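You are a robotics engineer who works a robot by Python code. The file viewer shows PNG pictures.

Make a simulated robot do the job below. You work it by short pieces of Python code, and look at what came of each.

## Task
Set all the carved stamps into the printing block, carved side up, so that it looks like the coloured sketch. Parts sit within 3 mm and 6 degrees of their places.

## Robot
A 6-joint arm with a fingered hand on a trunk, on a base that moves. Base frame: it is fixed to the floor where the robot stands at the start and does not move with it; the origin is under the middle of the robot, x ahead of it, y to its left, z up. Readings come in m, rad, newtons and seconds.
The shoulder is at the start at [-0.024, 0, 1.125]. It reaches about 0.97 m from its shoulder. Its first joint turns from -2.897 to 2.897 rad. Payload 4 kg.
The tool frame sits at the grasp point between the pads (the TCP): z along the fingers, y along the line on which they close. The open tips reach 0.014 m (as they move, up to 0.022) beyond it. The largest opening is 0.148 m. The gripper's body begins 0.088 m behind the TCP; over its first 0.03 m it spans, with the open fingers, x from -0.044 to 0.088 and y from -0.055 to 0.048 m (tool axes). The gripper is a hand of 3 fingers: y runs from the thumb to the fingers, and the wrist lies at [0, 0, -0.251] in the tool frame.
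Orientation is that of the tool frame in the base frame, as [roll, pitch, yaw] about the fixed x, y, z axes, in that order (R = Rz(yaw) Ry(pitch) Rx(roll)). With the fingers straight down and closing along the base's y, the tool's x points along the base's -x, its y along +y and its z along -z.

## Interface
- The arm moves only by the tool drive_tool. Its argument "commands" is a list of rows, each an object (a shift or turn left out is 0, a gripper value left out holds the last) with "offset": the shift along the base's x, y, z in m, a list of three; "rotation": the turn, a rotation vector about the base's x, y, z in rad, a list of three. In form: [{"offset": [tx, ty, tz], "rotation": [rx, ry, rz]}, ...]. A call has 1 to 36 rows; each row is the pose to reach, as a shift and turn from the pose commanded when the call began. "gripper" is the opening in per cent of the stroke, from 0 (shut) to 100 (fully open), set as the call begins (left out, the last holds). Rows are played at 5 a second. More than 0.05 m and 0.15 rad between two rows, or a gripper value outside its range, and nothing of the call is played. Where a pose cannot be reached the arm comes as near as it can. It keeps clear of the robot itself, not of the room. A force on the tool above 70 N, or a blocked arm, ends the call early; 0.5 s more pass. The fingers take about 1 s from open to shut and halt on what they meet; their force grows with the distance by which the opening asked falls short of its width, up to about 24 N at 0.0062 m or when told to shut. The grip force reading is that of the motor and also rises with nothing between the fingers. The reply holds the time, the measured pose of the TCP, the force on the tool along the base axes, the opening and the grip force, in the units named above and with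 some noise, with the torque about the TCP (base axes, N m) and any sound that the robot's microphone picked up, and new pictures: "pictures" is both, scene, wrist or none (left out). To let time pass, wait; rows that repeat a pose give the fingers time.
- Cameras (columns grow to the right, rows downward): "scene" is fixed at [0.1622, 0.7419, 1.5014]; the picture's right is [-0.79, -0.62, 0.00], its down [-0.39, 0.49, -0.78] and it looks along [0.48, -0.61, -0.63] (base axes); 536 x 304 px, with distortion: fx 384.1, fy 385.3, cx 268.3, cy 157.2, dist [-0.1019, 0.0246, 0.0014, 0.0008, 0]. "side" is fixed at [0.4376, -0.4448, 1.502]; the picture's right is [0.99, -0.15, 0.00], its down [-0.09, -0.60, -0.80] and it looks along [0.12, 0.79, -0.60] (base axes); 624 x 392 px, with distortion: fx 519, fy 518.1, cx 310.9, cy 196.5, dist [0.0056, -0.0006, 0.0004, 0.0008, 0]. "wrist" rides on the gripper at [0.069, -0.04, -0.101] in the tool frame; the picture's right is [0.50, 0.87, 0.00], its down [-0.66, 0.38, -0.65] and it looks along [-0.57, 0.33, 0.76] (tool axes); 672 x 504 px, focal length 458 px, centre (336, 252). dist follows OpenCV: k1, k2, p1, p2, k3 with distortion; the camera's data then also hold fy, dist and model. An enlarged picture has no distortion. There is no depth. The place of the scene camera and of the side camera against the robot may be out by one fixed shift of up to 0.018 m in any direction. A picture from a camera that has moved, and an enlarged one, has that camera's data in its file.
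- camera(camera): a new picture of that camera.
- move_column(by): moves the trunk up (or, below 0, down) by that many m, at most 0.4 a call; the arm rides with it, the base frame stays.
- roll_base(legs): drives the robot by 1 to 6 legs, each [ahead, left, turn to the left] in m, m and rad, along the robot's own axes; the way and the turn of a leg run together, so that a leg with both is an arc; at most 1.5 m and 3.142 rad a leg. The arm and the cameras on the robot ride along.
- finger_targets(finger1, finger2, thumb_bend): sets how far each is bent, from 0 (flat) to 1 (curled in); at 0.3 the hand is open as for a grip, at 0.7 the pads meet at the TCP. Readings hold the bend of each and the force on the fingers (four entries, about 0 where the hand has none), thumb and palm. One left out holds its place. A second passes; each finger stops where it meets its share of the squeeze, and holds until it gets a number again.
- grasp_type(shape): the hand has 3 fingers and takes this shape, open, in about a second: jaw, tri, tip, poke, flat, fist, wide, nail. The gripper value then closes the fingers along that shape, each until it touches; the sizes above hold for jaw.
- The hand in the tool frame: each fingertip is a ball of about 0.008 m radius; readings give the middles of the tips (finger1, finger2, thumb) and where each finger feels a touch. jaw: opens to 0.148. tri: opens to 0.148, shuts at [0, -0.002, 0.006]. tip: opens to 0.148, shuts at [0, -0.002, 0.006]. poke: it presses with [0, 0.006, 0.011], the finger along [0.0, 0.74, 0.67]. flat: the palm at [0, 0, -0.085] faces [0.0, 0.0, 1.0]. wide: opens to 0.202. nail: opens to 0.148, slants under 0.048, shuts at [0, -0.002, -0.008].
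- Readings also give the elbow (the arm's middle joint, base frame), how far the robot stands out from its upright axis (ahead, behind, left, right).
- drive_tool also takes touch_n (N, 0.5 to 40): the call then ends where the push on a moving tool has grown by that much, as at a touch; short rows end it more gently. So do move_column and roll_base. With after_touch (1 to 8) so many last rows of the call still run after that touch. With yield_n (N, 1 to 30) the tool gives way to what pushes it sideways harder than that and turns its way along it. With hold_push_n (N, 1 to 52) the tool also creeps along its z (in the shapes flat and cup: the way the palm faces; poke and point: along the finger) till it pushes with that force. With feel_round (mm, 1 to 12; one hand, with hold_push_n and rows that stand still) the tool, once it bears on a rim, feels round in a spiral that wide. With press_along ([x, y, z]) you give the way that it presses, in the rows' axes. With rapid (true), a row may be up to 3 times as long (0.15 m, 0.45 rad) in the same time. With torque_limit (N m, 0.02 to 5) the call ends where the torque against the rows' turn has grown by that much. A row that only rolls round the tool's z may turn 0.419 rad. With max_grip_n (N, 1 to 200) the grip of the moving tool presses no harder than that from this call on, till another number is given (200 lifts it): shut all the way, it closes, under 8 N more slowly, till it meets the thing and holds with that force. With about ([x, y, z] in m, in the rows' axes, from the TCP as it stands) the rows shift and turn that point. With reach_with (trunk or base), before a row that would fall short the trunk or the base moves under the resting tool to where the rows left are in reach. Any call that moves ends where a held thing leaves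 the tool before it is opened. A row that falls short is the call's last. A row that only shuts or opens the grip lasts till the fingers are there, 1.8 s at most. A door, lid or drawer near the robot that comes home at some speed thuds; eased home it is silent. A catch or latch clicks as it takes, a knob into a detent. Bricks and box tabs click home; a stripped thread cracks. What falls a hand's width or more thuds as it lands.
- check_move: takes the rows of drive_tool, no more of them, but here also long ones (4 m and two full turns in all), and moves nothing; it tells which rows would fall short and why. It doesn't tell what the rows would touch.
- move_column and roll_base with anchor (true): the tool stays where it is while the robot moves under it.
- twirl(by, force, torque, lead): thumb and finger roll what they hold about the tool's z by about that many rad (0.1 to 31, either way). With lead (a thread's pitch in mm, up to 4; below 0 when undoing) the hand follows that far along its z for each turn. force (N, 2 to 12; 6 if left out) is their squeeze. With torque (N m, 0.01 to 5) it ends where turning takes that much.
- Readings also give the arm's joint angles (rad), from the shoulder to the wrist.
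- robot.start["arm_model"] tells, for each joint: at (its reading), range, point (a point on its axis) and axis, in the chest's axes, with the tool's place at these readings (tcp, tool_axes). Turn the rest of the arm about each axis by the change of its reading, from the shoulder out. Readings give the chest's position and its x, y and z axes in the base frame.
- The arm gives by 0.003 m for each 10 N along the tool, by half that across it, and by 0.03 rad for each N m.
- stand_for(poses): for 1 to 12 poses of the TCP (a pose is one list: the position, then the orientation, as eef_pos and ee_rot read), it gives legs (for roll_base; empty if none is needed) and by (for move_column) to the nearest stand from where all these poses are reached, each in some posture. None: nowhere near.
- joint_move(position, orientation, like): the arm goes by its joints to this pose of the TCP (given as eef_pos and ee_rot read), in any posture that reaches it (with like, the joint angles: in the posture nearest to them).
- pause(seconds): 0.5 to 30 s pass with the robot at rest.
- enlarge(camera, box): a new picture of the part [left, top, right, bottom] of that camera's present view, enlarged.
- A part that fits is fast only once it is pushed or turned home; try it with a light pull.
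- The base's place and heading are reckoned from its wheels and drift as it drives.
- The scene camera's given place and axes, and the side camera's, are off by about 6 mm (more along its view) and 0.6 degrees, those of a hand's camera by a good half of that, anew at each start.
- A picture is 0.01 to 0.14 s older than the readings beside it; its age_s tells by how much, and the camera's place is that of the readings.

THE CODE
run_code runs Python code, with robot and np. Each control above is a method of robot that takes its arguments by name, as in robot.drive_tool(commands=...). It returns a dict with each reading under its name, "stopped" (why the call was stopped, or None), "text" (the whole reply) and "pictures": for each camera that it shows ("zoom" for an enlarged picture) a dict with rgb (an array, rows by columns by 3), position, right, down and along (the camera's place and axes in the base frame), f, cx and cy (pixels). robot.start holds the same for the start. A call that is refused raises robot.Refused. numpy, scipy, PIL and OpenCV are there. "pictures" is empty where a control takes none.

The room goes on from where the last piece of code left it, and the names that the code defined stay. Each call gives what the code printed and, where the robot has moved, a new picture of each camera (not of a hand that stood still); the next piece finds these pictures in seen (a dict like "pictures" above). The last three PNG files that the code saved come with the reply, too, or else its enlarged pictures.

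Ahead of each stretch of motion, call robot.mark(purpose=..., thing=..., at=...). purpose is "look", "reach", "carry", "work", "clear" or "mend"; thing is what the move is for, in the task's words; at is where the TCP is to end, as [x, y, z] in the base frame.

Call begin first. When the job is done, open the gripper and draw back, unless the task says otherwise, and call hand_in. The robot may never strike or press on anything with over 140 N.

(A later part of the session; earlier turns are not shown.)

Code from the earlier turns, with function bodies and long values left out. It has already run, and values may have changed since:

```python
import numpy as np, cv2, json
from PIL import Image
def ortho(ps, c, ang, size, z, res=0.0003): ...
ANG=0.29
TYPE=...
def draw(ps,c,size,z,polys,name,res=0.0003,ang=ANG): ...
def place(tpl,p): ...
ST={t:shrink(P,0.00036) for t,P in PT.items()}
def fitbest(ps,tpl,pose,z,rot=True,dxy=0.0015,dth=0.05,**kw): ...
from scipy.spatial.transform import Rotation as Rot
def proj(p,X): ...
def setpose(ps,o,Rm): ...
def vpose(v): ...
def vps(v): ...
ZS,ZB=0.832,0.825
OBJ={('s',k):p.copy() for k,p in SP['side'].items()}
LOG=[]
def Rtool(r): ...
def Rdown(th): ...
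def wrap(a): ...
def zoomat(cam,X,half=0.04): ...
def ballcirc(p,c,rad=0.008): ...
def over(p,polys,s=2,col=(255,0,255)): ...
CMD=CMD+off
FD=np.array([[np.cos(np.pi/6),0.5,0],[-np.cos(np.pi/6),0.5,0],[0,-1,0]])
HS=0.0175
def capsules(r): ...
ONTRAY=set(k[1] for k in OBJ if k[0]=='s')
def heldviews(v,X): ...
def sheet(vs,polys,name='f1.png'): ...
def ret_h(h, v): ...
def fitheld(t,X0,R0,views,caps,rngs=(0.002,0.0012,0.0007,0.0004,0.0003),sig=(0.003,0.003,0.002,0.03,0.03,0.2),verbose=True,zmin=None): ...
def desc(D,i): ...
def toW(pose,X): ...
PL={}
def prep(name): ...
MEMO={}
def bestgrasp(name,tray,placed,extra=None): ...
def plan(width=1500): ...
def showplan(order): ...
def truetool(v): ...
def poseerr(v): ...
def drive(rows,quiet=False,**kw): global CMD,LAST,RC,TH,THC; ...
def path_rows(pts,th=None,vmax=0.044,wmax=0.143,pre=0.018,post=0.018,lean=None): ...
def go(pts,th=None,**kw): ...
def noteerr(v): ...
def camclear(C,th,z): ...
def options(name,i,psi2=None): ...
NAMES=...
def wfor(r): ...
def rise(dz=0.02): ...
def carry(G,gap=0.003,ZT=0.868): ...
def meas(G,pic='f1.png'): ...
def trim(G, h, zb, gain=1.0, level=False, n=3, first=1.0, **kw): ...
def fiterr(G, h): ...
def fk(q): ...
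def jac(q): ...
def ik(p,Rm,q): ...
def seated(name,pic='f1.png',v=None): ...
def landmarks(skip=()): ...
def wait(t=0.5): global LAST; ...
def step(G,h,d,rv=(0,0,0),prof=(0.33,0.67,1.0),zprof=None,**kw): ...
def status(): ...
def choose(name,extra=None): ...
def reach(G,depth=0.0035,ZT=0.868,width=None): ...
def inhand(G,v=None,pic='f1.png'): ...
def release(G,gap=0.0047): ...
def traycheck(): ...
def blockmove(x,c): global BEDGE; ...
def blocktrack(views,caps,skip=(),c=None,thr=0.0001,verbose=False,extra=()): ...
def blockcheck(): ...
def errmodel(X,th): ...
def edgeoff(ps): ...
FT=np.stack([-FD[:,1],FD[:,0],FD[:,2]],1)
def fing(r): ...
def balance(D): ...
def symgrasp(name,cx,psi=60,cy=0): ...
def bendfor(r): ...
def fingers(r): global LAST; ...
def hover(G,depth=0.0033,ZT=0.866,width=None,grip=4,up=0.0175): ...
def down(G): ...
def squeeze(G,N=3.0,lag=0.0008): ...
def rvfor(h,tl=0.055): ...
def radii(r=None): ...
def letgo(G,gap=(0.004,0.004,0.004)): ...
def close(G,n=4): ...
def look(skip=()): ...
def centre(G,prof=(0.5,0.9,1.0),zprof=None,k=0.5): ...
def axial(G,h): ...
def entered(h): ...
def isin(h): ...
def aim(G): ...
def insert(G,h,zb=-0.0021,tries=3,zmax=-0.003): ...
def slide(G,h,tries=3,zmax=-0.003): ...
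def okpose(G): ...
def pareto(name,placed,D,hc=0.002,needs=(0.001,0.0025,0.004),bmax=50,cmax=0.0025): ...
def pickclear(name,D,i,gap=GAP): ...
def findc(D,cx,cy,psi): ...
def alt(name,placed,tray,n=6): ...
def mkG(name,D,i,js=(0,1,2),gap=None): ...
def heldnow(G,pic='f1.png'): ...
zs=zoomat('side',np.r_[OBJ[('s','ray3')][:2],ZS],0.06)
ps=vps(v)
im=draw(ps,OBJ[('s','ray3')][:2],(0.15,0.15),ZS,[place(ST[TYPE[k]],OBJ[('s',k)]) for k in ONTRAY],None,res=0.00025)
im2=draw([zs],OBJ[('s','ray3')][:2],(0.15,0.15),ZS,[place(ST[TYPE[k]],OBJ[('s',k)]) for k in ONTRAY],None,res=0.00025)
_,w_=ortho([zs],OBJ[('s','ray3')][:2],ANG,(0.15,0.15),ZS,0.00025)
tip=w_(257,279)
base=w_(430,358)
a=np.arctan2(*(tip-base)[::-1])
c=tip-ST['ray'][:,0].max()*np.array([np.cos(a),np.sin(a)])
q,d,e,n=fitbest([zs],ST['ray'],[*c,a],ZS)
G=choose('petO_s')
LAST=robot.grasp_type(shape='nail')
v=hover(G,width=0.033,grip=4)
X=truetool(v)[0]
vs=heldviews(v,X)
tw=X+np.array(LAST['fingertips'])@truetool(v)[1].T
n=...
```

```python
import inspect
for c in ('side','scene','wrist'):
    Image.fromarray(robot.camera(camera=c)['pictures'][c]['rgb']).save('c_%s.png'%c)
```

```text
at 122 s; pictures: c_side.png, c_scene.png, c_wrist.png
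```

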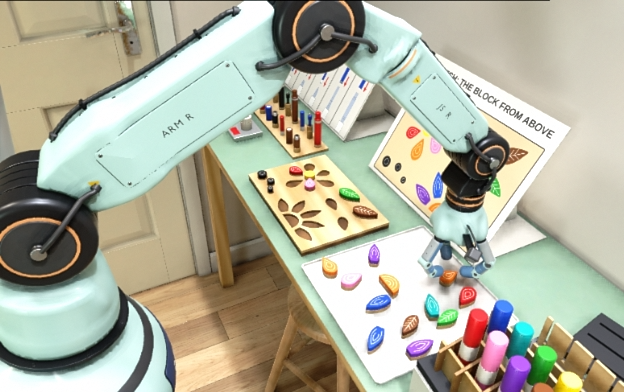

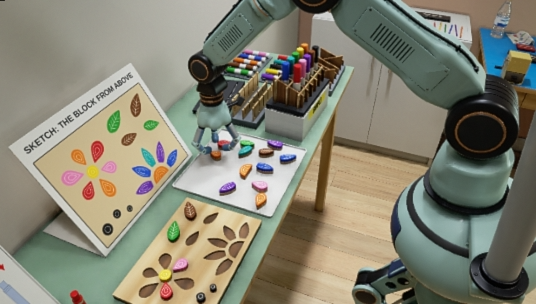

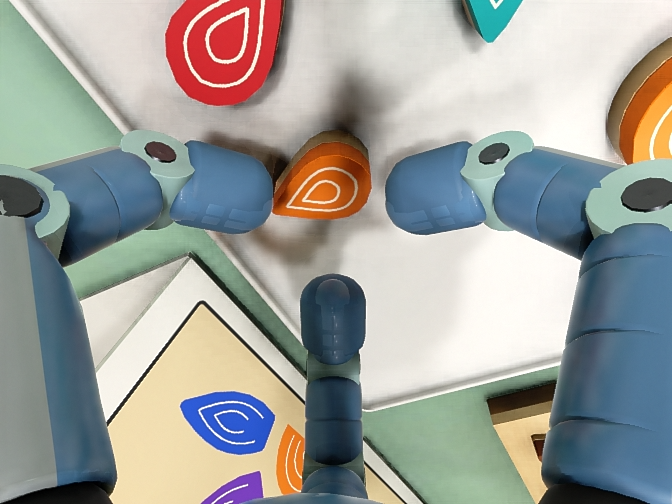

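```python
print(len(LOG))
for r in LOG:
    if r.get('touch') is not None and any(q is not None for q in r['touch']):
        print('%.1f'%r['time_s'],fing(r))
r=wait(0.5); print(r['text'])
```

```text
79
5.5 rad [27.9 28.3 28.8] tan [0.3 0.3 0.1] z [5.7 6.  6.1] F [0.7 0.  0. ] touch(rad,tan,z) [[4.1, -5.3, 6.4], None, None]
6.1 rad [27.9 28.3 28.8] tan [0.3 0.3 0.1] z [5.7 6.  6.1] F [0.8 0.1 0. ] touch(rad,tan,z) [[0.6, -4.7, 7.9], None, None]
7.4 rad [21.1 22.7 20.7] tan [ 0.6 -0.1  0.8] z [6.2 6.  6.7] F [6.5 6.9 6.5] touch(rad,tan,z) [[-4.7, 0.5, 0.3], [-6.1, 0.3, -0.7], [-6.0, -0.8, -1.0]]
11.4 rad [21.1 23.2 20.7] tan [ 0.6 -0.6  0.8] z [6.2 5.5 6.7] F [6.4 7.1 5.3] touch(rad,tan,z) [[-6.3, 1.7, 0.6], [-7.2, 0.6, 0.7], [-5.2, -1.2, 0.0]]
12.3 rad [21.1 23.2 20.7] tan [ 0.6 -0.6  0.8] z [6.2 5.5 6.7] F [6.3 7.1 5.2] touch(rad,tan,z) [[-5.9, 1.4, -0.9], [-6.6, 0.4, 0.4], [-5.9, -0.5, -0.8]]
13.0 rad [21.1 22.2 19.5] tan [ 0.6 -0.5  0.4] z [6.2 4.9 4.6] F [7.1 7.2 5.3] touch(rad,tan,z) [[-5.2, 0.6, -0.2], [-3.8, -0.9, 0.4], [-5.1, -0.3, 0.5]]
14.2 rad [21.1 22.2 20.5] tan [ 0.6 -0.5 -0.1] z [6.2 4.9 5.7] F [7.  6.6 5.8] touch(rad,tan,z) [[-4.9, 0.7, 0.1], [-4.4, -1.6, 0.4], [-5.2, 0.5, -0.7]]
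19.9 rad [18.  18.8 18.2] tan [-0.1  1.   0. ] z [4.4 6.1 5.3] F [6.1 6.2 6.4] touch(rad,tan,z) [[-5.5, 0.2, 0.6], [-6.5, -2.3, -1.4], [-6.1, 0.1, 1.1]]
22.9 rad [18.  18.8 17.7] tan [-0.1  1.   0. ] z [4.4 6.1 6.4] F [5.8 6.1 5.8] touch(rad,tan,z) [[-5.9, 0.5, 0.6], [-5.8, -1.8, -1.5], [-5.5, -0.2, -0.2]]
23.5 rad [18.  18.8 17.7] tan [-0.1  1.   0. ] z [4.4 6.1 6.4] F [6.  6.1 5.8] touch(rad,tan,z) [[-5.7, 0.6, 0.4], [-5.8, -2.1, -1.1], [-5.8, -0.1, -0.4]]
24.6 rad [18.  18.3 17.7] tan [-0.1  0.1  0. ] z [4.4 4.7 6.4] F [5.9 6.2 6. ] touch(rad,tan,z) [[-5.8, 1.2, 0.0], [-3.9, -0.4, 0.9], [-5.6, -0.5, -0.7]]
25.6 rad [18.9 17.1 17.7] tan [ 0.3 -0.3  0. ] z [3.9 5.6 6.4] F [6.3 6.1 5.7] touch(rad,tan,z) [[-5.9, 0.4, 1.7], [-5.5, -0.4, -0.1], [-6.8, 0.0, -0.6]]
31.6 rad [23.4 24.5 23.9] tan [-0.4  0.3 -0.5] z [5.8 5.8 6.1] F [0.1 0.1 3.9] touch(rad,tan,z) [None, None, [1.6, -4.4, 8.8]]
32.1 rad [23.4 24.5 23.9] tan [-0.4  0.3 -0.5] z [5.8 5.8 6.1] F [0.  0.1 1.2] touch(rad,tan,z) [None, None, [1.9, -4.5, 9.7]]
33.2 rad [20.3 21.9 19.6] tan [ 0.8  0.7 -0.1] z [5.2 4.9 6.6] F [6.1 5.8 6.1] touch(rad,tan,z) [[-5.6, -1.4, 0.1], [-6.1, -0.5, 0.2], [-4.8, -0.6, -0.4]]
37.5 rad [20.5 21.9 19.6] tan [-1.   0.7 -0.1] z [6.7 4.9 6.6] F [5.9 5.1 5.7] touch(rad,tan,z) [[-6.2, 0.6, -1.1], [-6.1, -1.1, -0.4], [-5.7, 0.3, -0.5]]
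39.5 rad [19.6 21.2 20.9] tan [ 0.7  0.8 -0.3] z [6.4 5.5 6.3] F [5.6 5.9 6.9] touch(rad,tan,z) [[-4.9, -1.1, -0.4], [-6.6, 0.6, -1.0], [-5.9, 0.6, -0.4]]
40.5 rad [20.8 21.2 19.8] tan [ 1.   0.8 -0.3] z [6.7 5.5 5.5] F [6.1 5.7 6.3] touch(rad,tan,z) [[-5.1, -1.7, -0.8], [-5.9, -0.2, -0.8], [-5.2, 0.0, 0.5]]
47.0 rad [22.9 24.  22.3] tan [ 0.9 -0.7  0.7] z [6.  6.2 5.8] F [2.4 2.5 2.4] touch(rad,tan,z) [[-5.8, -0.1, 0.0], [-7.4, 0.5, -0.5], [-7.6, -1.5, 0.4]]
51.9 rad [22.  22.9 21. ] tan [-0.2 -0.6 -1.1] z [5.2 5.  6. ] F [6.4 5.6 5.5] touch(rad,tan,z) [[-5.9, -0.0, 1.2], [-5.9, 0.0, -1.0], [-6.1, 1.2, 0.4]]
53.1 rad [22.5 22.3 19.6] tan [-0.9 -1.4  0.3] z [4.3 4.9 4.7] F [7.7 6.2 4.7] touch(rad,tan,z) [[-4.8, 1.4, 0.8], [-6.7, 0.4, 0.3], [-4.6, 0.9, 0.4]]
53.9 rad [22.4 22.3 19.6] tan [-0.1 -1.4  0.3] z [5.5 4.9 4.7] F [7.  6.1 5.1] touch(rad,tan,z) [[-5.2, 1.0, -0.9], [-6.3, 0.4, 0.5], [-5.8, 0.8, 1.6]]
61.2 rad [24.5 26.3 25.2] tan [-0.2  0.2 -0.3] z [4.8 5.8 5.3] F [4.4 6.3 4. ] touch(rad,tan,z) [[-6.0, 1.8, 0.4], [-6.0, -1.4, 0.7], [-6.2, -1.2, -0.5]]
63.9 rad [25.2 22.9 21.8] tan [ 0.2  0.7 -0.1] z [5.1 4.  4.2] F [5.4 5.3 1.4] touch(rad,tan,z) [[-3.8, 2.3, 0.9], [-3.5, -1.9, -0.4], [-5.0, -1.5, -0.1]]
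65.3 rad [25.2 23.  21.8] tan [-0.8  0.1 -0.1] z [4.3 5.  4.2] F [7.6 6.3 1.1] touch(rad,tan,z) [[-2.5, 2.4, 2.1], [-4.6, -2.3, 0.6], [-6.9, -0.6, -0.1]]
66.7 rad [24.2 23.3 21.8] tan [-1.6  1.3 -0.1] z [4.8 4.7 4.2] F [3.  2.8 3.3] touch(rad,tan,z) [[-2.0, 3.1, 1.2], [-4.0, -2.7, 0.4], [1.4, -2.1, 6.8]]
67.8 rad [29.  27.5 26.8] tan [-2.2  1.2 -0.3] z [4.3 4.9 4.1] F [0. 0. 2.] touch(rad,tan,z) [None, None, [-0.2, -3.9, 8.6]]
74.5 rad [24.9 26.9 31.6] tan [-0.7  0.  -0.2] z [6.5 6.9 6.2] F [0.8 0.7 0.2] touch(rad,tan,z) [[-7.4, 2.8, 0.8], [-5.9, -1.6, 0.6], None]
75.4 rad [23.4 26.9 31.2] tan [-0.3  0.   0.3] z [7.  6.9 6.1] F [2.1 1.8 1.5] touch(rad,tan,z) [[-5.1, 1.9, 0.3], [-6.2, -1.9, 0.1], [-7.0, 0.1, 0.1]]
77.7 rad [23.4 26.9 31.2] tan [-0.3  0.   0.3] z [7.  6.9 6.1] F [1.9 1.8 1.5] touch(rad,tan,z) [[-5.6, 3.0, 0.5], [-6.5, -1.4, 0.4], [-8.0, -0.8, 0.4]]
78.8 rad [23.4 26.9 31.2] tan [-0.3  0.   0.3] z [7.  6.9 6.1] F [1.6 2.2 1.6] touch(rad,tan,z) [[-5.4, 2.1, -0.4], [-6.5, -2.0, 0.8], [-6.8, -0.9, -0.4]]
85.6 rad [22.3 22.1 21.9] tan [-1.   0.5  0.8] z [5.7 6.5 5.9] F [3.3 3.1 3.1] touch(rad,tan,z) [[-6.3, 2.3, -0.2], [-5.8, -0.6, -0.7], [-6.4, -0.9, 0.4]]
88.6 rad [21.9 21.3 21.9] tan [-0.6 -0.2  0.8] z [5.2 4.6 5.9] F [3.4 3.2 3.3] touch(rad,tan,z) [[-5.3, 2.7, -0.4], [-5.0, -0.3, 0.3], [-5.7, -1.3, -0.1]]
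89.8 rad [21.9 21.3 21.9] tan [-0.6 -0.2  0.8] z [5.2 4.6 5.9] F [3.5 3.5 4. ] touch(rad,tan,z) [[-6.7, 0.6, 0.1], [-4.8, -0.2, 0.4], [-6.2, -1.3, -0.6]]
92.5 rad [21.6 22.1 21.4] tan [-0.4  0.2  0.2] z [5.8 5.7 5.4] F [3.1 3.5 3.9] touch(rad,tan,z) [[-6.3, 0.6, 0.4], [-5.5, -0.4, 0.7], [-5.3, 0.0, 0.2]]
93.5 rad [21.6 23.1 21.4] tan [-0.4 -0.5  0.2] z [5.8 5.9 5.4] F [3.2 3.5 2.6] touch(rad,tan,z) [[-4.8, 0.0, 0.2], [-6.7, -0.4, 1.1], [-6.2, 1.4, 0.1]]
94.5 rad [21.6 22.1 21.4] tan [-0.4  0.1  0.2] z [5.8 5.2 5.4] F [4.  8.  3.7] touch(rad,tan,z) [[-5.2, 0.2, 0.2], [-3.8, -2.4, 5.4], [-5.6, 1.1, 1.3]]
95.7 rad [25.3 23.6 25.9] tan [ 0.1 -0.6  0.3] z [5.9 5.2 6.6] F [0.3 2.1 0.1] touch(rad,tan,z) [[-1.2, 4.1, 9.1], [-2.1, -4.3, 9.4], None]
101.6 rad [17.  17.9 15.8] tan [ 0.3 -1.2 -0.5] z [5.8 5.7 5.6] F [2.2 2.6 2.4] touch(rad,tan,z) [[-6.1, 0.5, 0.2], [-6.4, 0.5, 0.0], [-7.5, 0.2, 0.5]]
104.7 rad [18.1 16.6 15.8] tan [-0.4 -0.5 -0.5] z [5.6 5.7 5.6] F [3.6 3.8 3.7] touch(rad,tan,z) [[-7.0, 0.9, 0.7], [-5.9, 0.8, 0.1], [-7.4, 0.3, 0.0]]
106.0 rad [18.1 16.6 15.8] tan [-0.4 -0.5 -0.5] z [5.6 5.7 5.6] F [3.6 3.6 3.6] touch(rad,tan,z) [[-7.8, 1.1, -0.3], [-6.0, -0.8, 0.2], [-7.0, 0.8, -0.3]]
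116.2 rad [28.4 20.2 23.2] tan [-1.  -0.4  0.5] z [6.  6.4 6.9] F [0.9 0.9 1.6] touch(rad,tan,z) [[-4.0, -3.5, 0.3], [-5.3, 4.0, 0.8], [-7.1, 2.5, 0.6]]
time_s: 122.9
eef_pos: [0.8019, 0.1785, 0.8406]
ee_rot: [-3.138, 0.0, -2.258]
contact_force: [0.7, 1.2, -0.4]
mean force: [-0.14, -0.12, -0.03]
torque: [-0.02, 0.01, 0.02]
width: 0.0331
finger_force: 0.0
shape: nail
bend: [0.66, 0.66, 0.54]
finger forces: [0.1, 0.0, 0.0, 0.0, 0.0, 0.0]
fingertips: [[0.0207, 0.0126, -0.0079], [-0.0207, 0.0125, -0.008], [-0.0003, -0.0255, -0.0083]]
joint angles: [0.105, 0.806, 0.0, 1.44, 0.016, 0.759, -2.267]
elbow: [0.5391, 0.1272, 1.3172]
trunk travel left (down, up): [-0.275, 0.042]
robot x, y, heading: [0.2442, 0.0685, 0.303]
stands out: [0.614, 0.278, 0.341, 0.26]
chest position: [0.1943, 0.0554, 1.129]
chest axes: [[0.9469, 0.2932, -0.1322], [-0.2958, 0.9553, 0.0], [0.1263, 0.0391, 0.9912]]
at 123 s; pictures: scene, wrist, side
```

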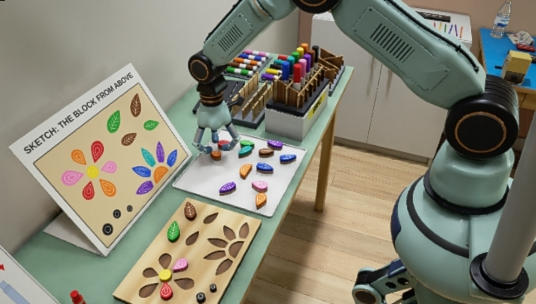

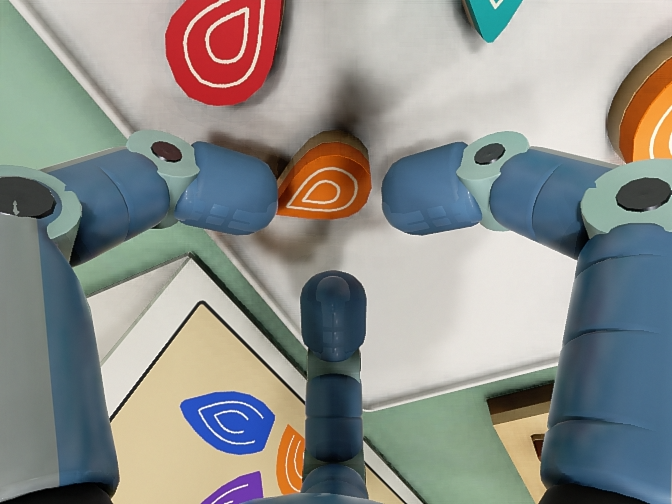

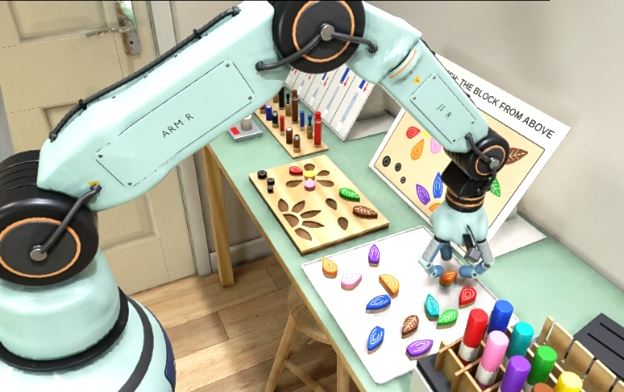

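```python
v=look(); o,Rt=truetool(v); print(o,v['inl'])
X=o+[0,0,0.012]
zs=zoomat('side',X,0.06); zc=zoomat('scene',X,0.06)
tips=np.array(LAST['fingertips'])
def marks(p):
    im=p['rgb'].copy()
    for t,d in zip(tips,FD):
        for l in (0,0.01,0.02,0.03,0.04):
            u=proj(p,o+Rt@(t+d*l)); cv2.circle(im,(int(u[0]),int(u[1])),3,(255,0,0) if l==0 else (255,255,0),-1)
    return im
Image.fromarray(marks(zs)).save('a.png'); Image.fromarray(marks(zc)).save('b.png')
pw=setpose([robot.camera(camera='wrist')['pictures']['wrist']],*vpose(v))[0]
Image.fromarray(marks(pw)).save('c.png'); print(zs['rgb'].shape,zc['rgb'].shape)
```

```text
[0.8036 0.1786 0.8422] (272, 313)
(388, 624, 3) (306, 536, 3)
at 123 s; pictures: a.png, b.png, c.png
```

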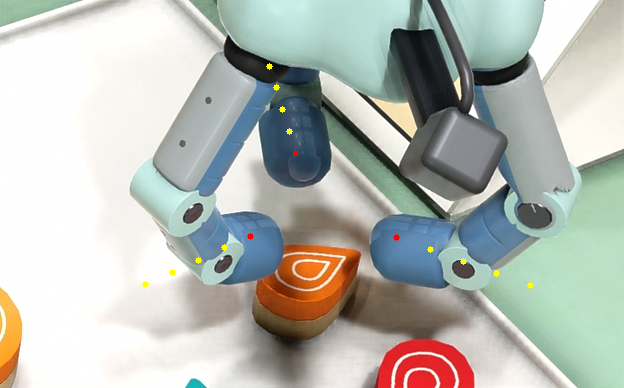

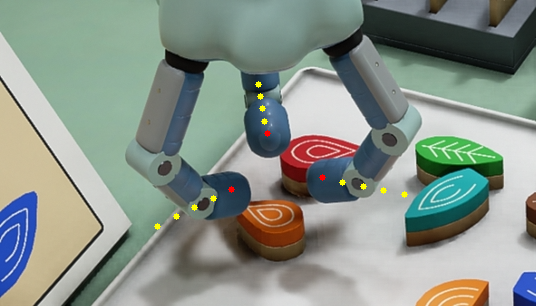

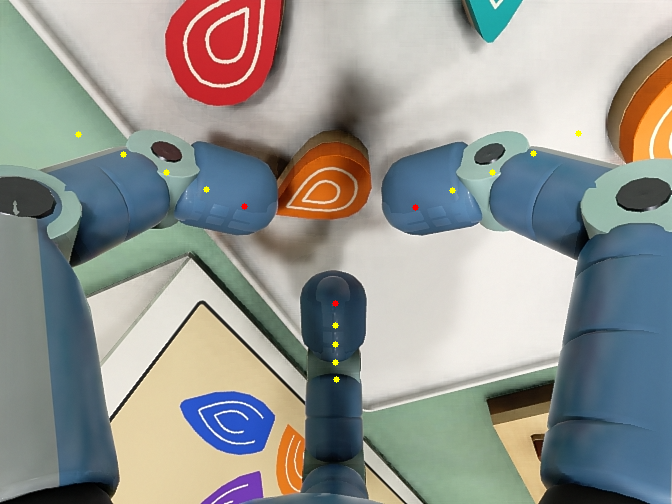

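```python
def ray(p,uv):
    d=p['along']+p['right']*(uv[0]-p['cx'])/p['f']+p['down']*(uv[1]-p['cy'])/p['f']; return p['position'],d/np.linalg.norm(d)
def tri(obs):
    A=np.zeros((3,3)); b=np.zeros(3)
    for p,uv in obs:
        c,d=ray(p,uv); M=np.eye(3)-np.outer(d,d); A+=M; b+=M@c
    X=np.linalg.solve(A,b); return X,[np.round(proj(p,X)-uv,1) for p,uv in obs]
for lab,ob in [('DIP a',[(pw,(166.5,152)),(zs,(463,269))]),('DIP b',[(pw,(489,153)),(zs,(223,263))]),('PIP a',[(pw,(22,205)),(zs,(534,215))]),('PIP b',[(pw,(644,194)),(zs,(193,213))])]:
    X,e=tri(ob); t=(X-o)@Rt; k=np.argmax(FD@t); print(lab,'finger',k,'rad %.1f tan %.1f z %.1f'%(t@FD[k]*1000,t@FT[k]*1000,t[2]*1000),e)
print((tips*FD).sum(1),tips[:,2])
for r in LOG[-4:]: print(r['time_s'],r.get('shape'),r['width'],r.get('bend'),fing(r))
```

```text
DIP a finger 2 rad 46.7 tan 8.8 z -13.8 [array([-1. , -0.4]), array([-0.8, -0.4])]
DIP b finger 0 rad 44.9 tan -9.6 z -15.5 [array([0.3, 1.2]), array([0.2, 0.7])]
PIP a finger 2 rad 61.7 tan 7.3 z -42.3 [array([ 0.6, -2. ]), array([-0. , -1.4])]
PIP b finger 0 rad 61.8 tan -10.1 z -44.8 [array([-0.1,  0.8]), array([-0.3,  0.2])]
[0.0242 0.0242 0.0255] [-0.0079 -0.008  -0.0083]
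117.3 fingers 0.0163 [0.63, 0.67, 0.67] rad [24.7 16.3 18.7] tan [ 0.3 -0.3  0.6] z [5.6 6.5 6.3] F [0.1 0.  0. ]
118.1 fingers 0.0165 [0.63, 0.67, 0.66] rad [24.7 16.3 18.7] tan [ 0.3 -0.3  0.6] z [5.6 6.5 6.3] F [0.  0.1 0. ]
119.2 fingers 0.0165 [0.63, 0.67, 0.66] rad [24.7 16.3 18.7] tan [ 0.3 -0.3  0.6] z [5.6 6.5 6.3] F [0. 0. 0.]
121.7 nail 0.0701 [0.56, 0.58, 0.48] rad [40.4 37.9 52.4] tan [ 0.4  0.5 -0.1] z [-1.9 -4.6  6.8] F [0.  0.  0.1]
at 123 s; pictures: none, as the robot has not moved
```

```python
_capsjaw=capsules
def capsules(r):
    if r.get('shape')!='nail': return _capsjaw(r)
    Rm=Rtool(r); o=np.array(r['eef_pos']); out=[]
    for t,d in zip(np.array(r['fingertips']),FD):
        rad=t@d; c=d*(rad+0.002)+[0,0,t[2]]; k=d*(rad+0.021)+[0,0,t[2]-0.0065]; m=d*(0.0617+0.55*(rad-0.0248))+[0,0,-0.0435]; b=d*0.036+[0,0,-0.085]
        for a_,b_,R_ in((c,k,0.0095),(k,m,0.0095),(m,b,0.011)): out.append((o+Rm@a_,o+Rm@b_,R_))
    return out
v=look(); o,Rt=truetool(v); print(o,v['inl'],G['tgt'],G['r'],desc(PL['petO_s'],G['i']))
G['tgt']=np.r_[G['C1'],ZS-0.0031]; G['off']=o-G['tgt']; print(G['off'],CMD)
robot.mark(purpose='reach',thing=NAMES['petO_s'],at=G['tgt'].tolist())
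v=down(G); print(fing(LAST))
```

```text
[0.8036 0.1786 0.8422] (234, 288) [0.8045 0.1786 0.8246] [0.022  0.0222 0.0208] c [-2.5 -1. ] psi 66 r [22.2 22.  20.8] normals [  66. -167.  -64.] beta [ 0.  7. 10.]
[-0.0009  0.0001  0.0234] [0.8031 0.1778 0.8412]
t 124.0 pos [0.803  0.1803 0.8167] th 0.8836 tilt [ 0.0028 -0.0023] F [0.1, -0.7, -0.1] w 0.0331 ff 0.0 [0.0, 0.1, 0.0, 0.1, 0.0, 0.1] stop None
  off from grasp pose mm [-0.57  1.72 -1.37] err [ 0.28  2.21 -0.24] (253, 309)
rad [28.  28.  29.3] tan [ 0.6 -0.5 -0.3] z [-7.9 -8.  -8.3] F [0.  0.1 0. ]
at 124 s; pictures: scene, wrist, side, 823_zoom.png, 824_zoom.png, 825_zoom.png
```

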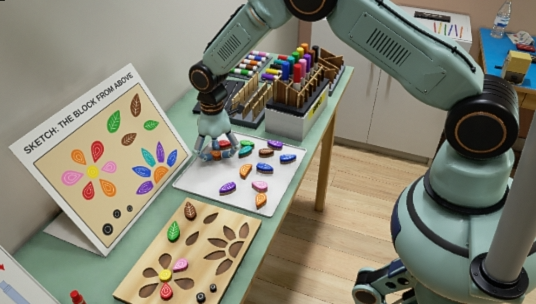

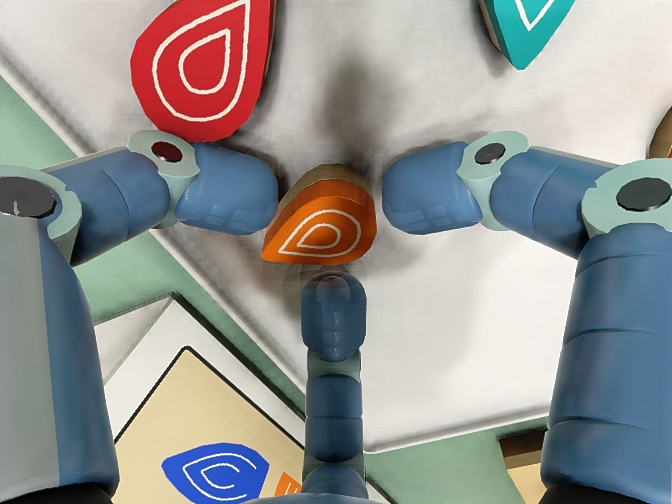

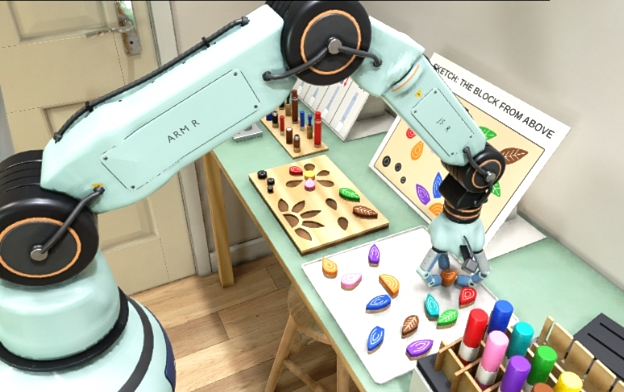

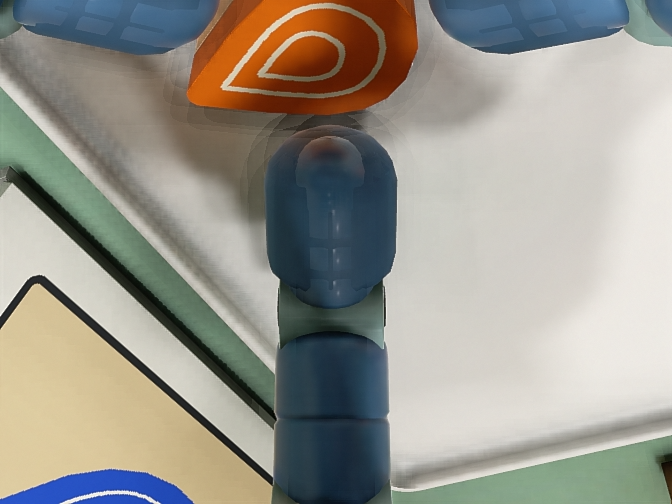

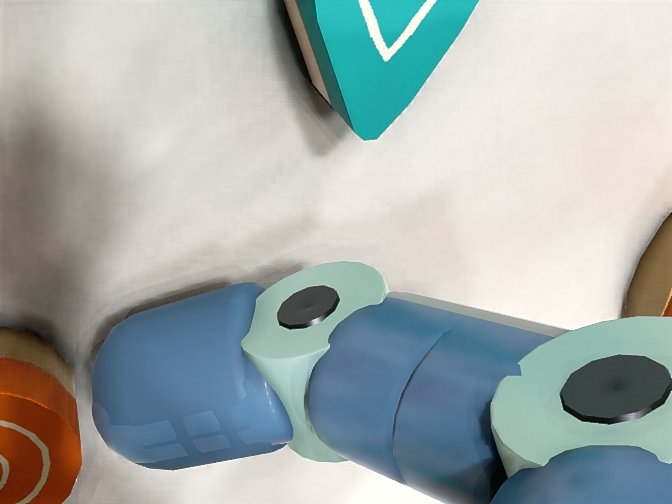

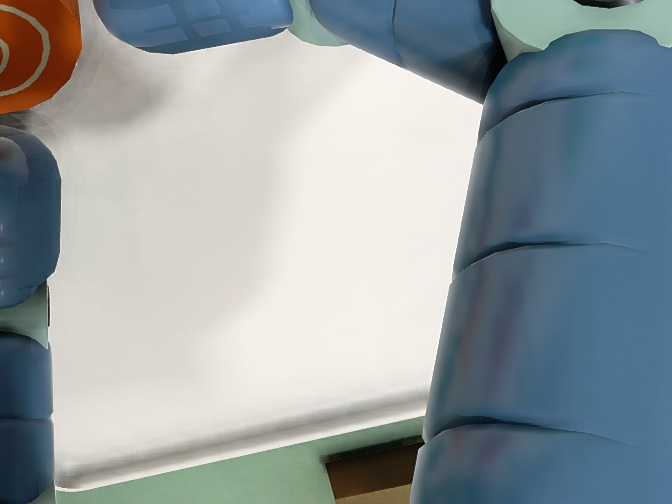

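```python
r=drive([{'offset':[0.0005,-0.0013,0.0012]}],gripper=0,max_grip_n=4); print(fing(r))
h=inhand(G); print(h['frac']); print(truetool(h['v'])[0]-G['tgt'])
```

```text
t 124.7 pos [0.8049 0.1784 0.8185] th 0.8836 tilt [ 0.0028 -0.0023] F [-0.4, -0.2, 1.5] w 0.0212 ff 0.1 [1.5, 1.5, 0.1, 0.1, 0.0, 0.0] stop None
rad [22.2 21.9 23. ] tan [ 0.3  0.6 -0.5] z [-8.  -8.2 -8.2] F [1.5 1.5 0. ] touch(rad,tan,z) [[-5.1, 0.1, 5.0], [-6.1, -0.2, 5.4], None]
  in hand: moved mm [ 1.26 -1.51 -0.31] yaw -0.30 tilt [-0.24 -0.34] tool [-1.52 -2.1  -1.52] ['147/176', '41/184', '121/186']
0.5659340659340659
[0.0009 0.0002 0.0013]
at 125 s; pictures: scene, wrist, side, f1.png
```

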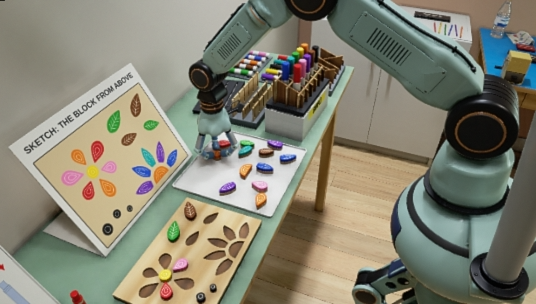

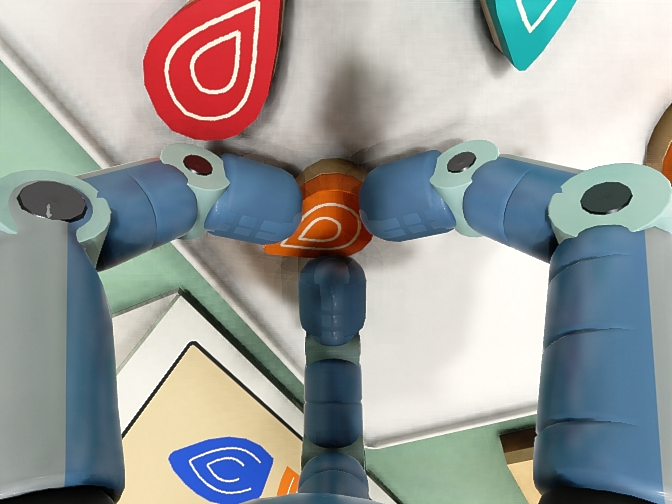

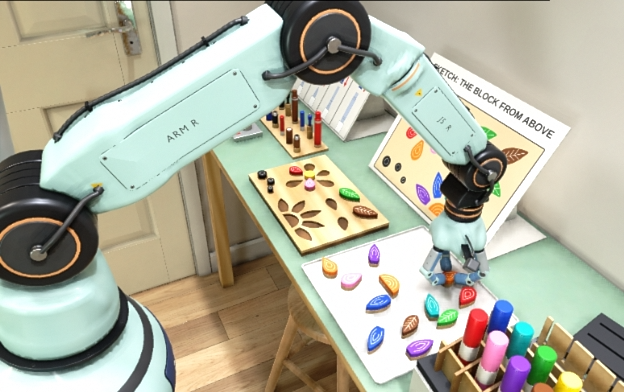

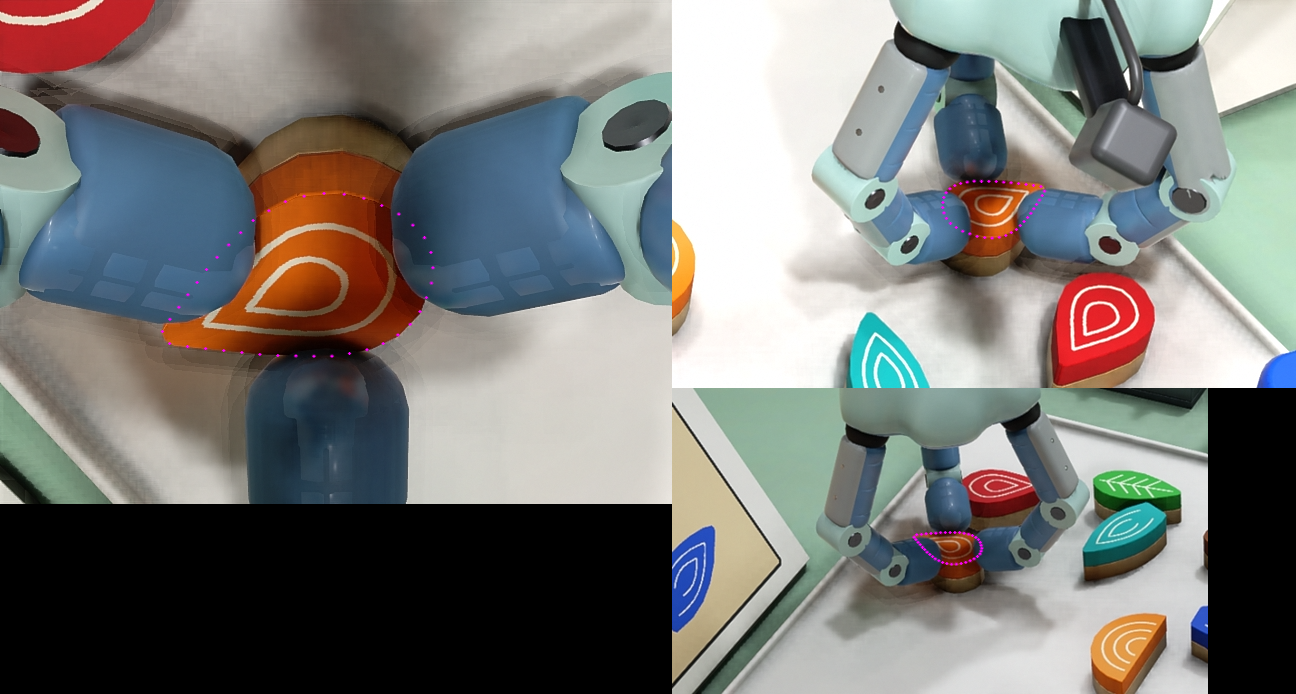

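```python
r=wait(0.5); LOG.append(r); print(fing(r),r['mean force'],r['width'],r['finger_force'])
h=inhand(G); print(h['frac']); print(truetool(h['v'])[0]-G['tgt'])
```

```text
rad [21.8 21.2 21.4] tan [-0.1  0.   1. ] z [-7.3 -7.5 -7.6] F [4.3 4.4 1.9] touch(rad,tan,z) [[-4.7, 0.2, 6.1], [-5.4, 0.2, 5.8], [-3.8, -4.9, 6.3]] [0.15, 0.27, 1.6] 0.0186 4.0
  in hand: moved mm [ 1.15 -1.62 -0.16] yaw 1.35 tilt [ 0.01 -0.38] tool [-1.48 -2.32 -1.86] ['144/163', '75/165', '116/167']
0.6767676767676768
[0.0006 0.0003 0.0011]
at 125 s; pictures: scene, wrist, side, f1.png
```

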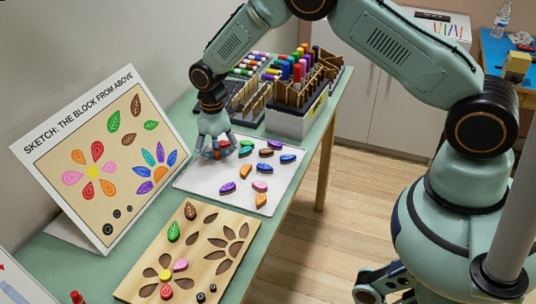

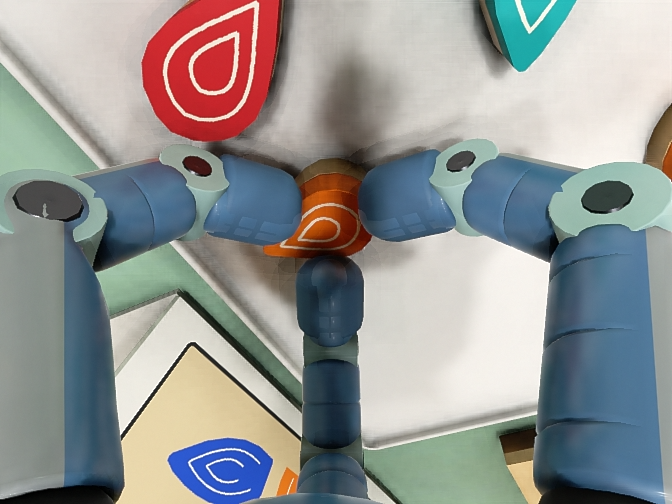

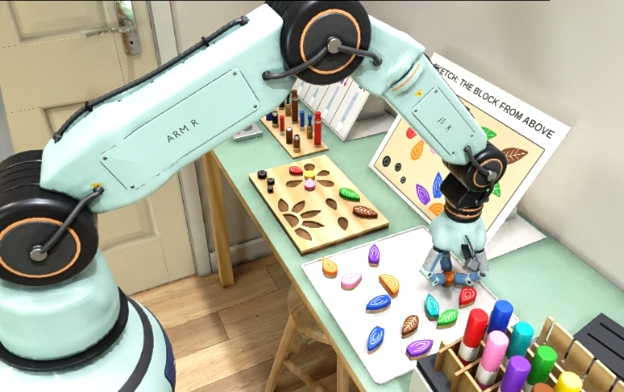

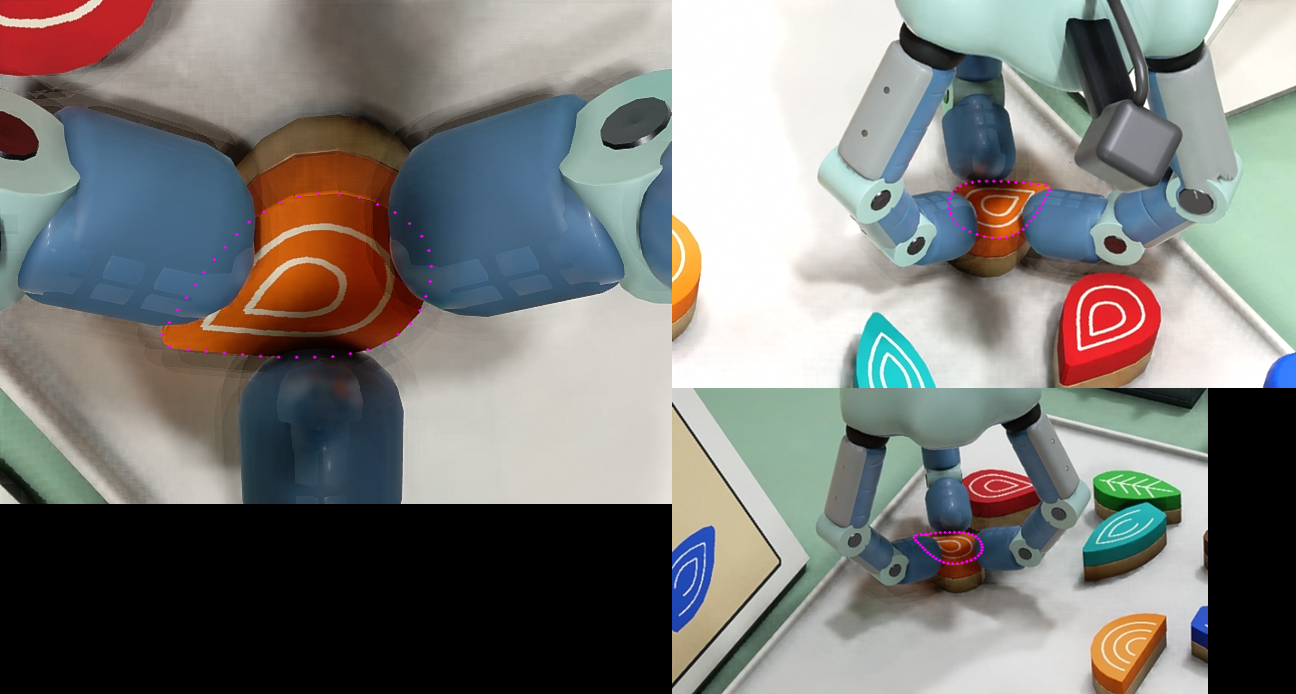

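```python
robot.mark(purpose='carry',thing=NAMES['petO_s'],at=(CMD+[0,0,0.004]).tolist())
r=drive([{'offset':[0,0,0.002]},{'offset':[0,0,0.004]},{'offset':[0,0,0.004]},{'offset':[0,0,0.004]}]); print(fing(r),r.get('mean force'))
h=heldnow(G); print(h['frac'],np.round(G['HT']['X']*1000,2))
```

```text
t 126.3 pos [0.8039 0.1778 0.8225] th 0.8836 tilt [ 0.0028 -0.0023] F [0.3, 1.0, 0.5] w 0.0187 ff 3.6 [4.0, 3.3, 0.0, 0.0, 2.4, 0.1] stop None
rad [21.8 19.6 21.4] tan [-0.1  0.   1. ] z [-7.3 -7.6 -7.6] F [4.  3.3 2.4] touch(rad,tan,z) [[-6.3, 1.8, 5.9], [-4.1, 1.8, 7.4], [-4.9, -6.2, 6.1]] [-0.11, -0.2, -0.24]
  slip (stamp axes) mm [ 0.06  0.15 -0.17] z over tray 2.8 tilt [-0.52  2.27] ['143/160', '87/160', '94/148']
0.6923076923076923 [-1.61 -2.24 -1.69]
at 126 s; pictures: scene, wrist, side, f1.png
```

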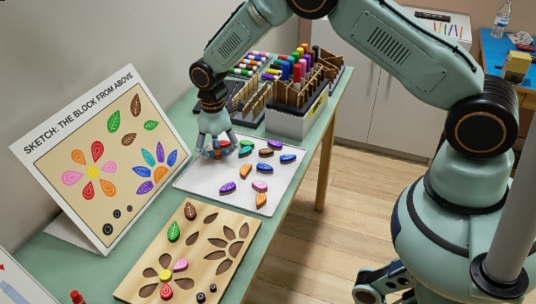

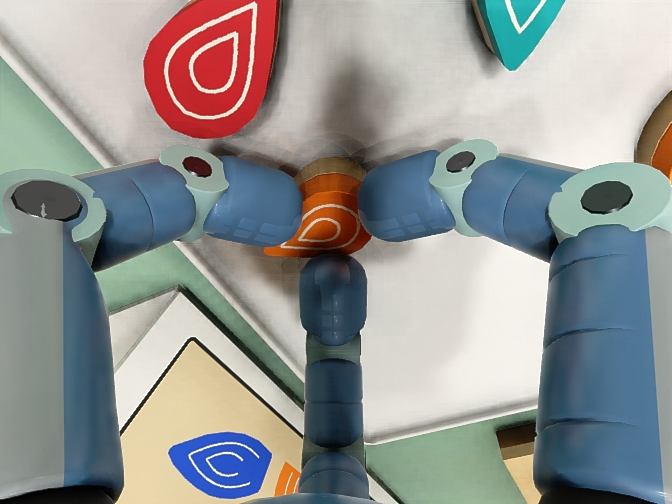

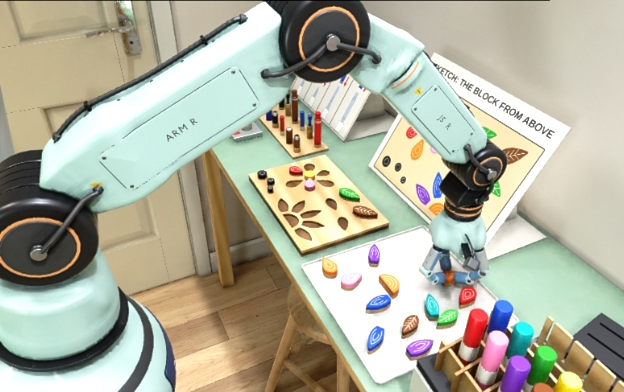

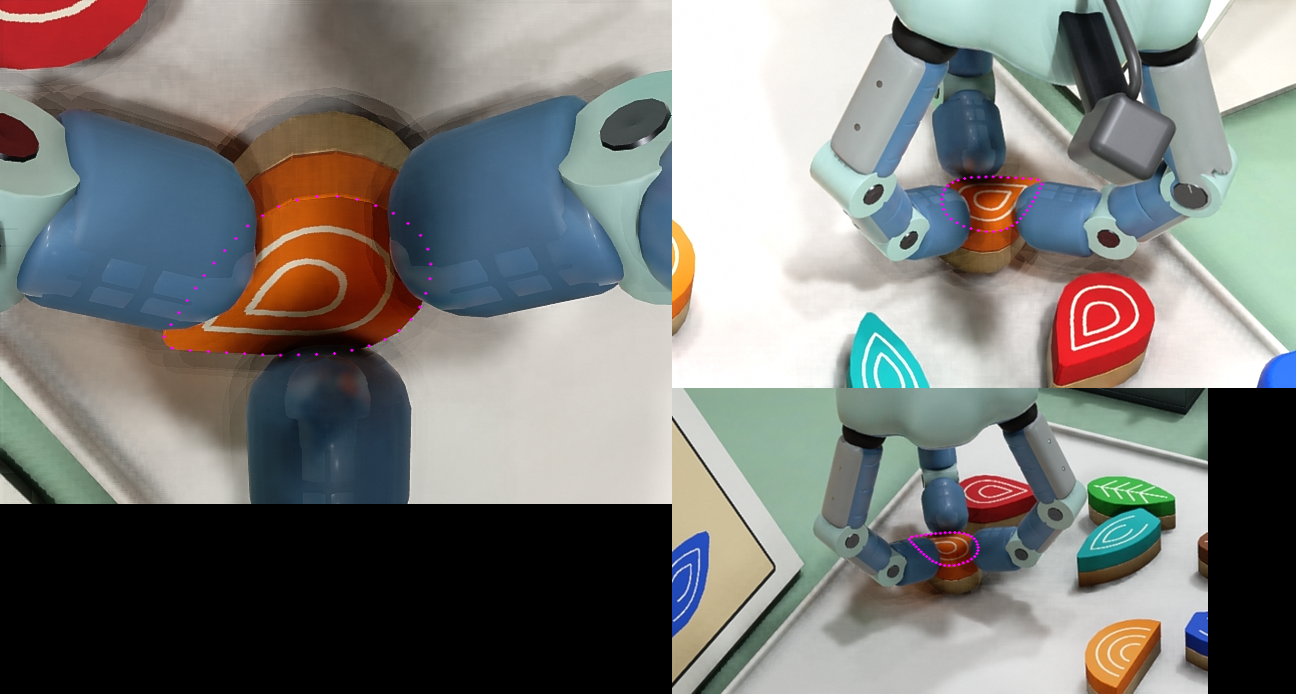

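```python
r=wait(1.0); LOG.append(r); print(fing(r),r['mean force'],r['width'],r['finger_force'])
h=heldnow(G); print(h['frac'],np.round(G['HT']['X']*1000,2))
```

```text
rad [21.8 19.6 21.4] tan [-0.1  0.   1. ] z [-7.3 -7.6 -7.6] F [3.9 3.5 2.5] touch(rad,tan,z) [[-6.0, 1.0, 6.4], [-3.5, 1.0, 6.6], [-4.4, -5.9, 6.3]] [0.19, -0.15, 0.18] 0.0187 3.9
  slip (stamp axes) mm [-0.01  0.06 -0.03] z over tray 2.7 tilt [-0.76  2.45] ['140/159', '83/161', '94/145']
0.6817204301075269 [-1.64 -2.18 -1.65]
at 127 s; pictures: scene, wrist, side, f1.png
```

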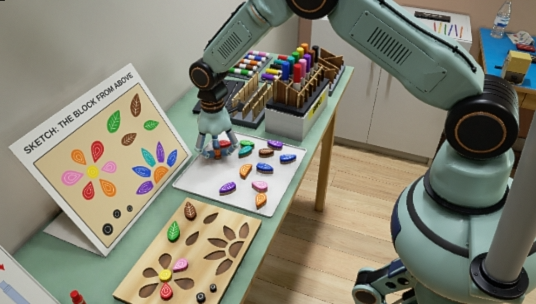

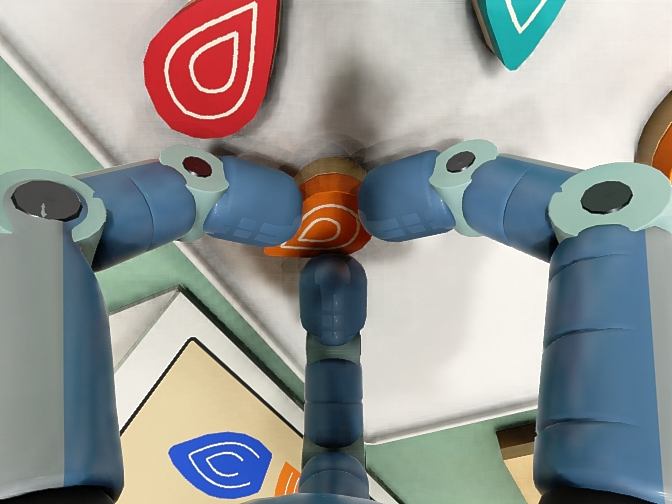

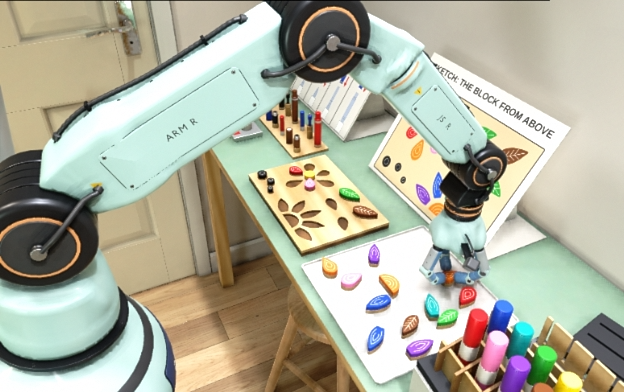

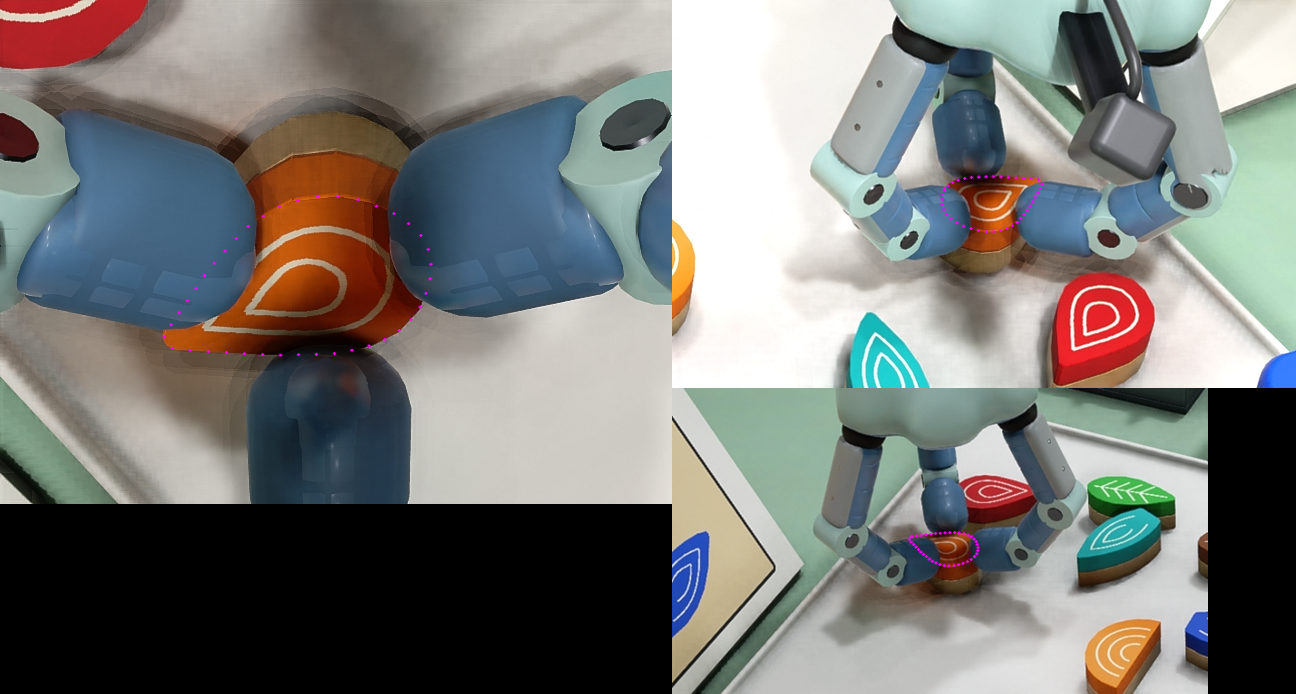

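```python
def carry(G,gap=0.003,ZT=None,tipdown=0.0,vmax=0.044):
    name=G['name']; pk=OBJ[('p',name)]; HT=G['HT']; th=G['t2']; ZT=ZT or 0.8425+HS+HT['X'][2]
    Rs=Rdown(th)@HT['R']; th=th-wrap(np.arctan2(Rs[1,0],Rs[0,0])-pk[2])
    Rs=Rdown(th)@HT['R']; want=np.r_[np.cos(pk[2])*np.sin(tipdown),np.sin(pk[2])*np.sin(tipdown),np.cos(tipdown)]; lean=np.cross(Rs[:,2],want)
    if np.linalg.norm(lean)<0.012: lean=np.zeros(3)
    Rt=Rot.from_rotvec(lean).as_matrix()@Rdown(th); Rs=Rt@HT['R']; tgt=np.r_[pk[:2],ZB+gap]+Rs[:,2]*HS-Rt@HT['X']; e,a=errmodel(tgt,th); c=tgt-e
    robot.mark(purpose='carry',thing=NAMES[name],at=(tgt-[0,0,gap+0.002]).tolist())
    ONTRAY.discard(name)
    go([[*CMD[:2],ZT],[*c[:2],ZT+0.003],c],th=th-a[2],lean=lean,vmax=vmax); print('  ',fing(LAST))
    h=meas(G); noteerr(h['v']); return h
h=carry(G)
```

```text
t 133.0 pos [0.6459 0.5439 0.8361] th -2.1719 tilt [ 0.013  -0.0368] F [-0.4, 0.4, -0.2] w 0.0179 ff 4.3 [3.3, 3.3, 0.1, 0.0, 2.1, 0.0] stop None
   rad [20.  19.6 21.4] tan [-1.4  0.   1. ] z [-8.5 -7.6 -7.6] F [3.3 3.3 2.1] touch(rad,tan,z) [[-4.3, 2.4, 7.2], [-4.2, 3.5, 6.8], [-3.6, -6.5, 7.3]]
  OFF mm [-0.66 -0.49  1.85] dyaw -0.10 tilt [-1.83  1.09] zrange [1.4 2.4] slip [-0.82 -0.06 -0.94] ['133/153', '102/137', '70/95'] (1267, 1464) tool-cmd [ 0.01 -1.52  1.13]
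  hand err mm [ 0.01 -1.52  1.13] mrad [ 0.4 -1.6  0.3]
at 133 s; pictures: scene, wrist, side, f1.png
```

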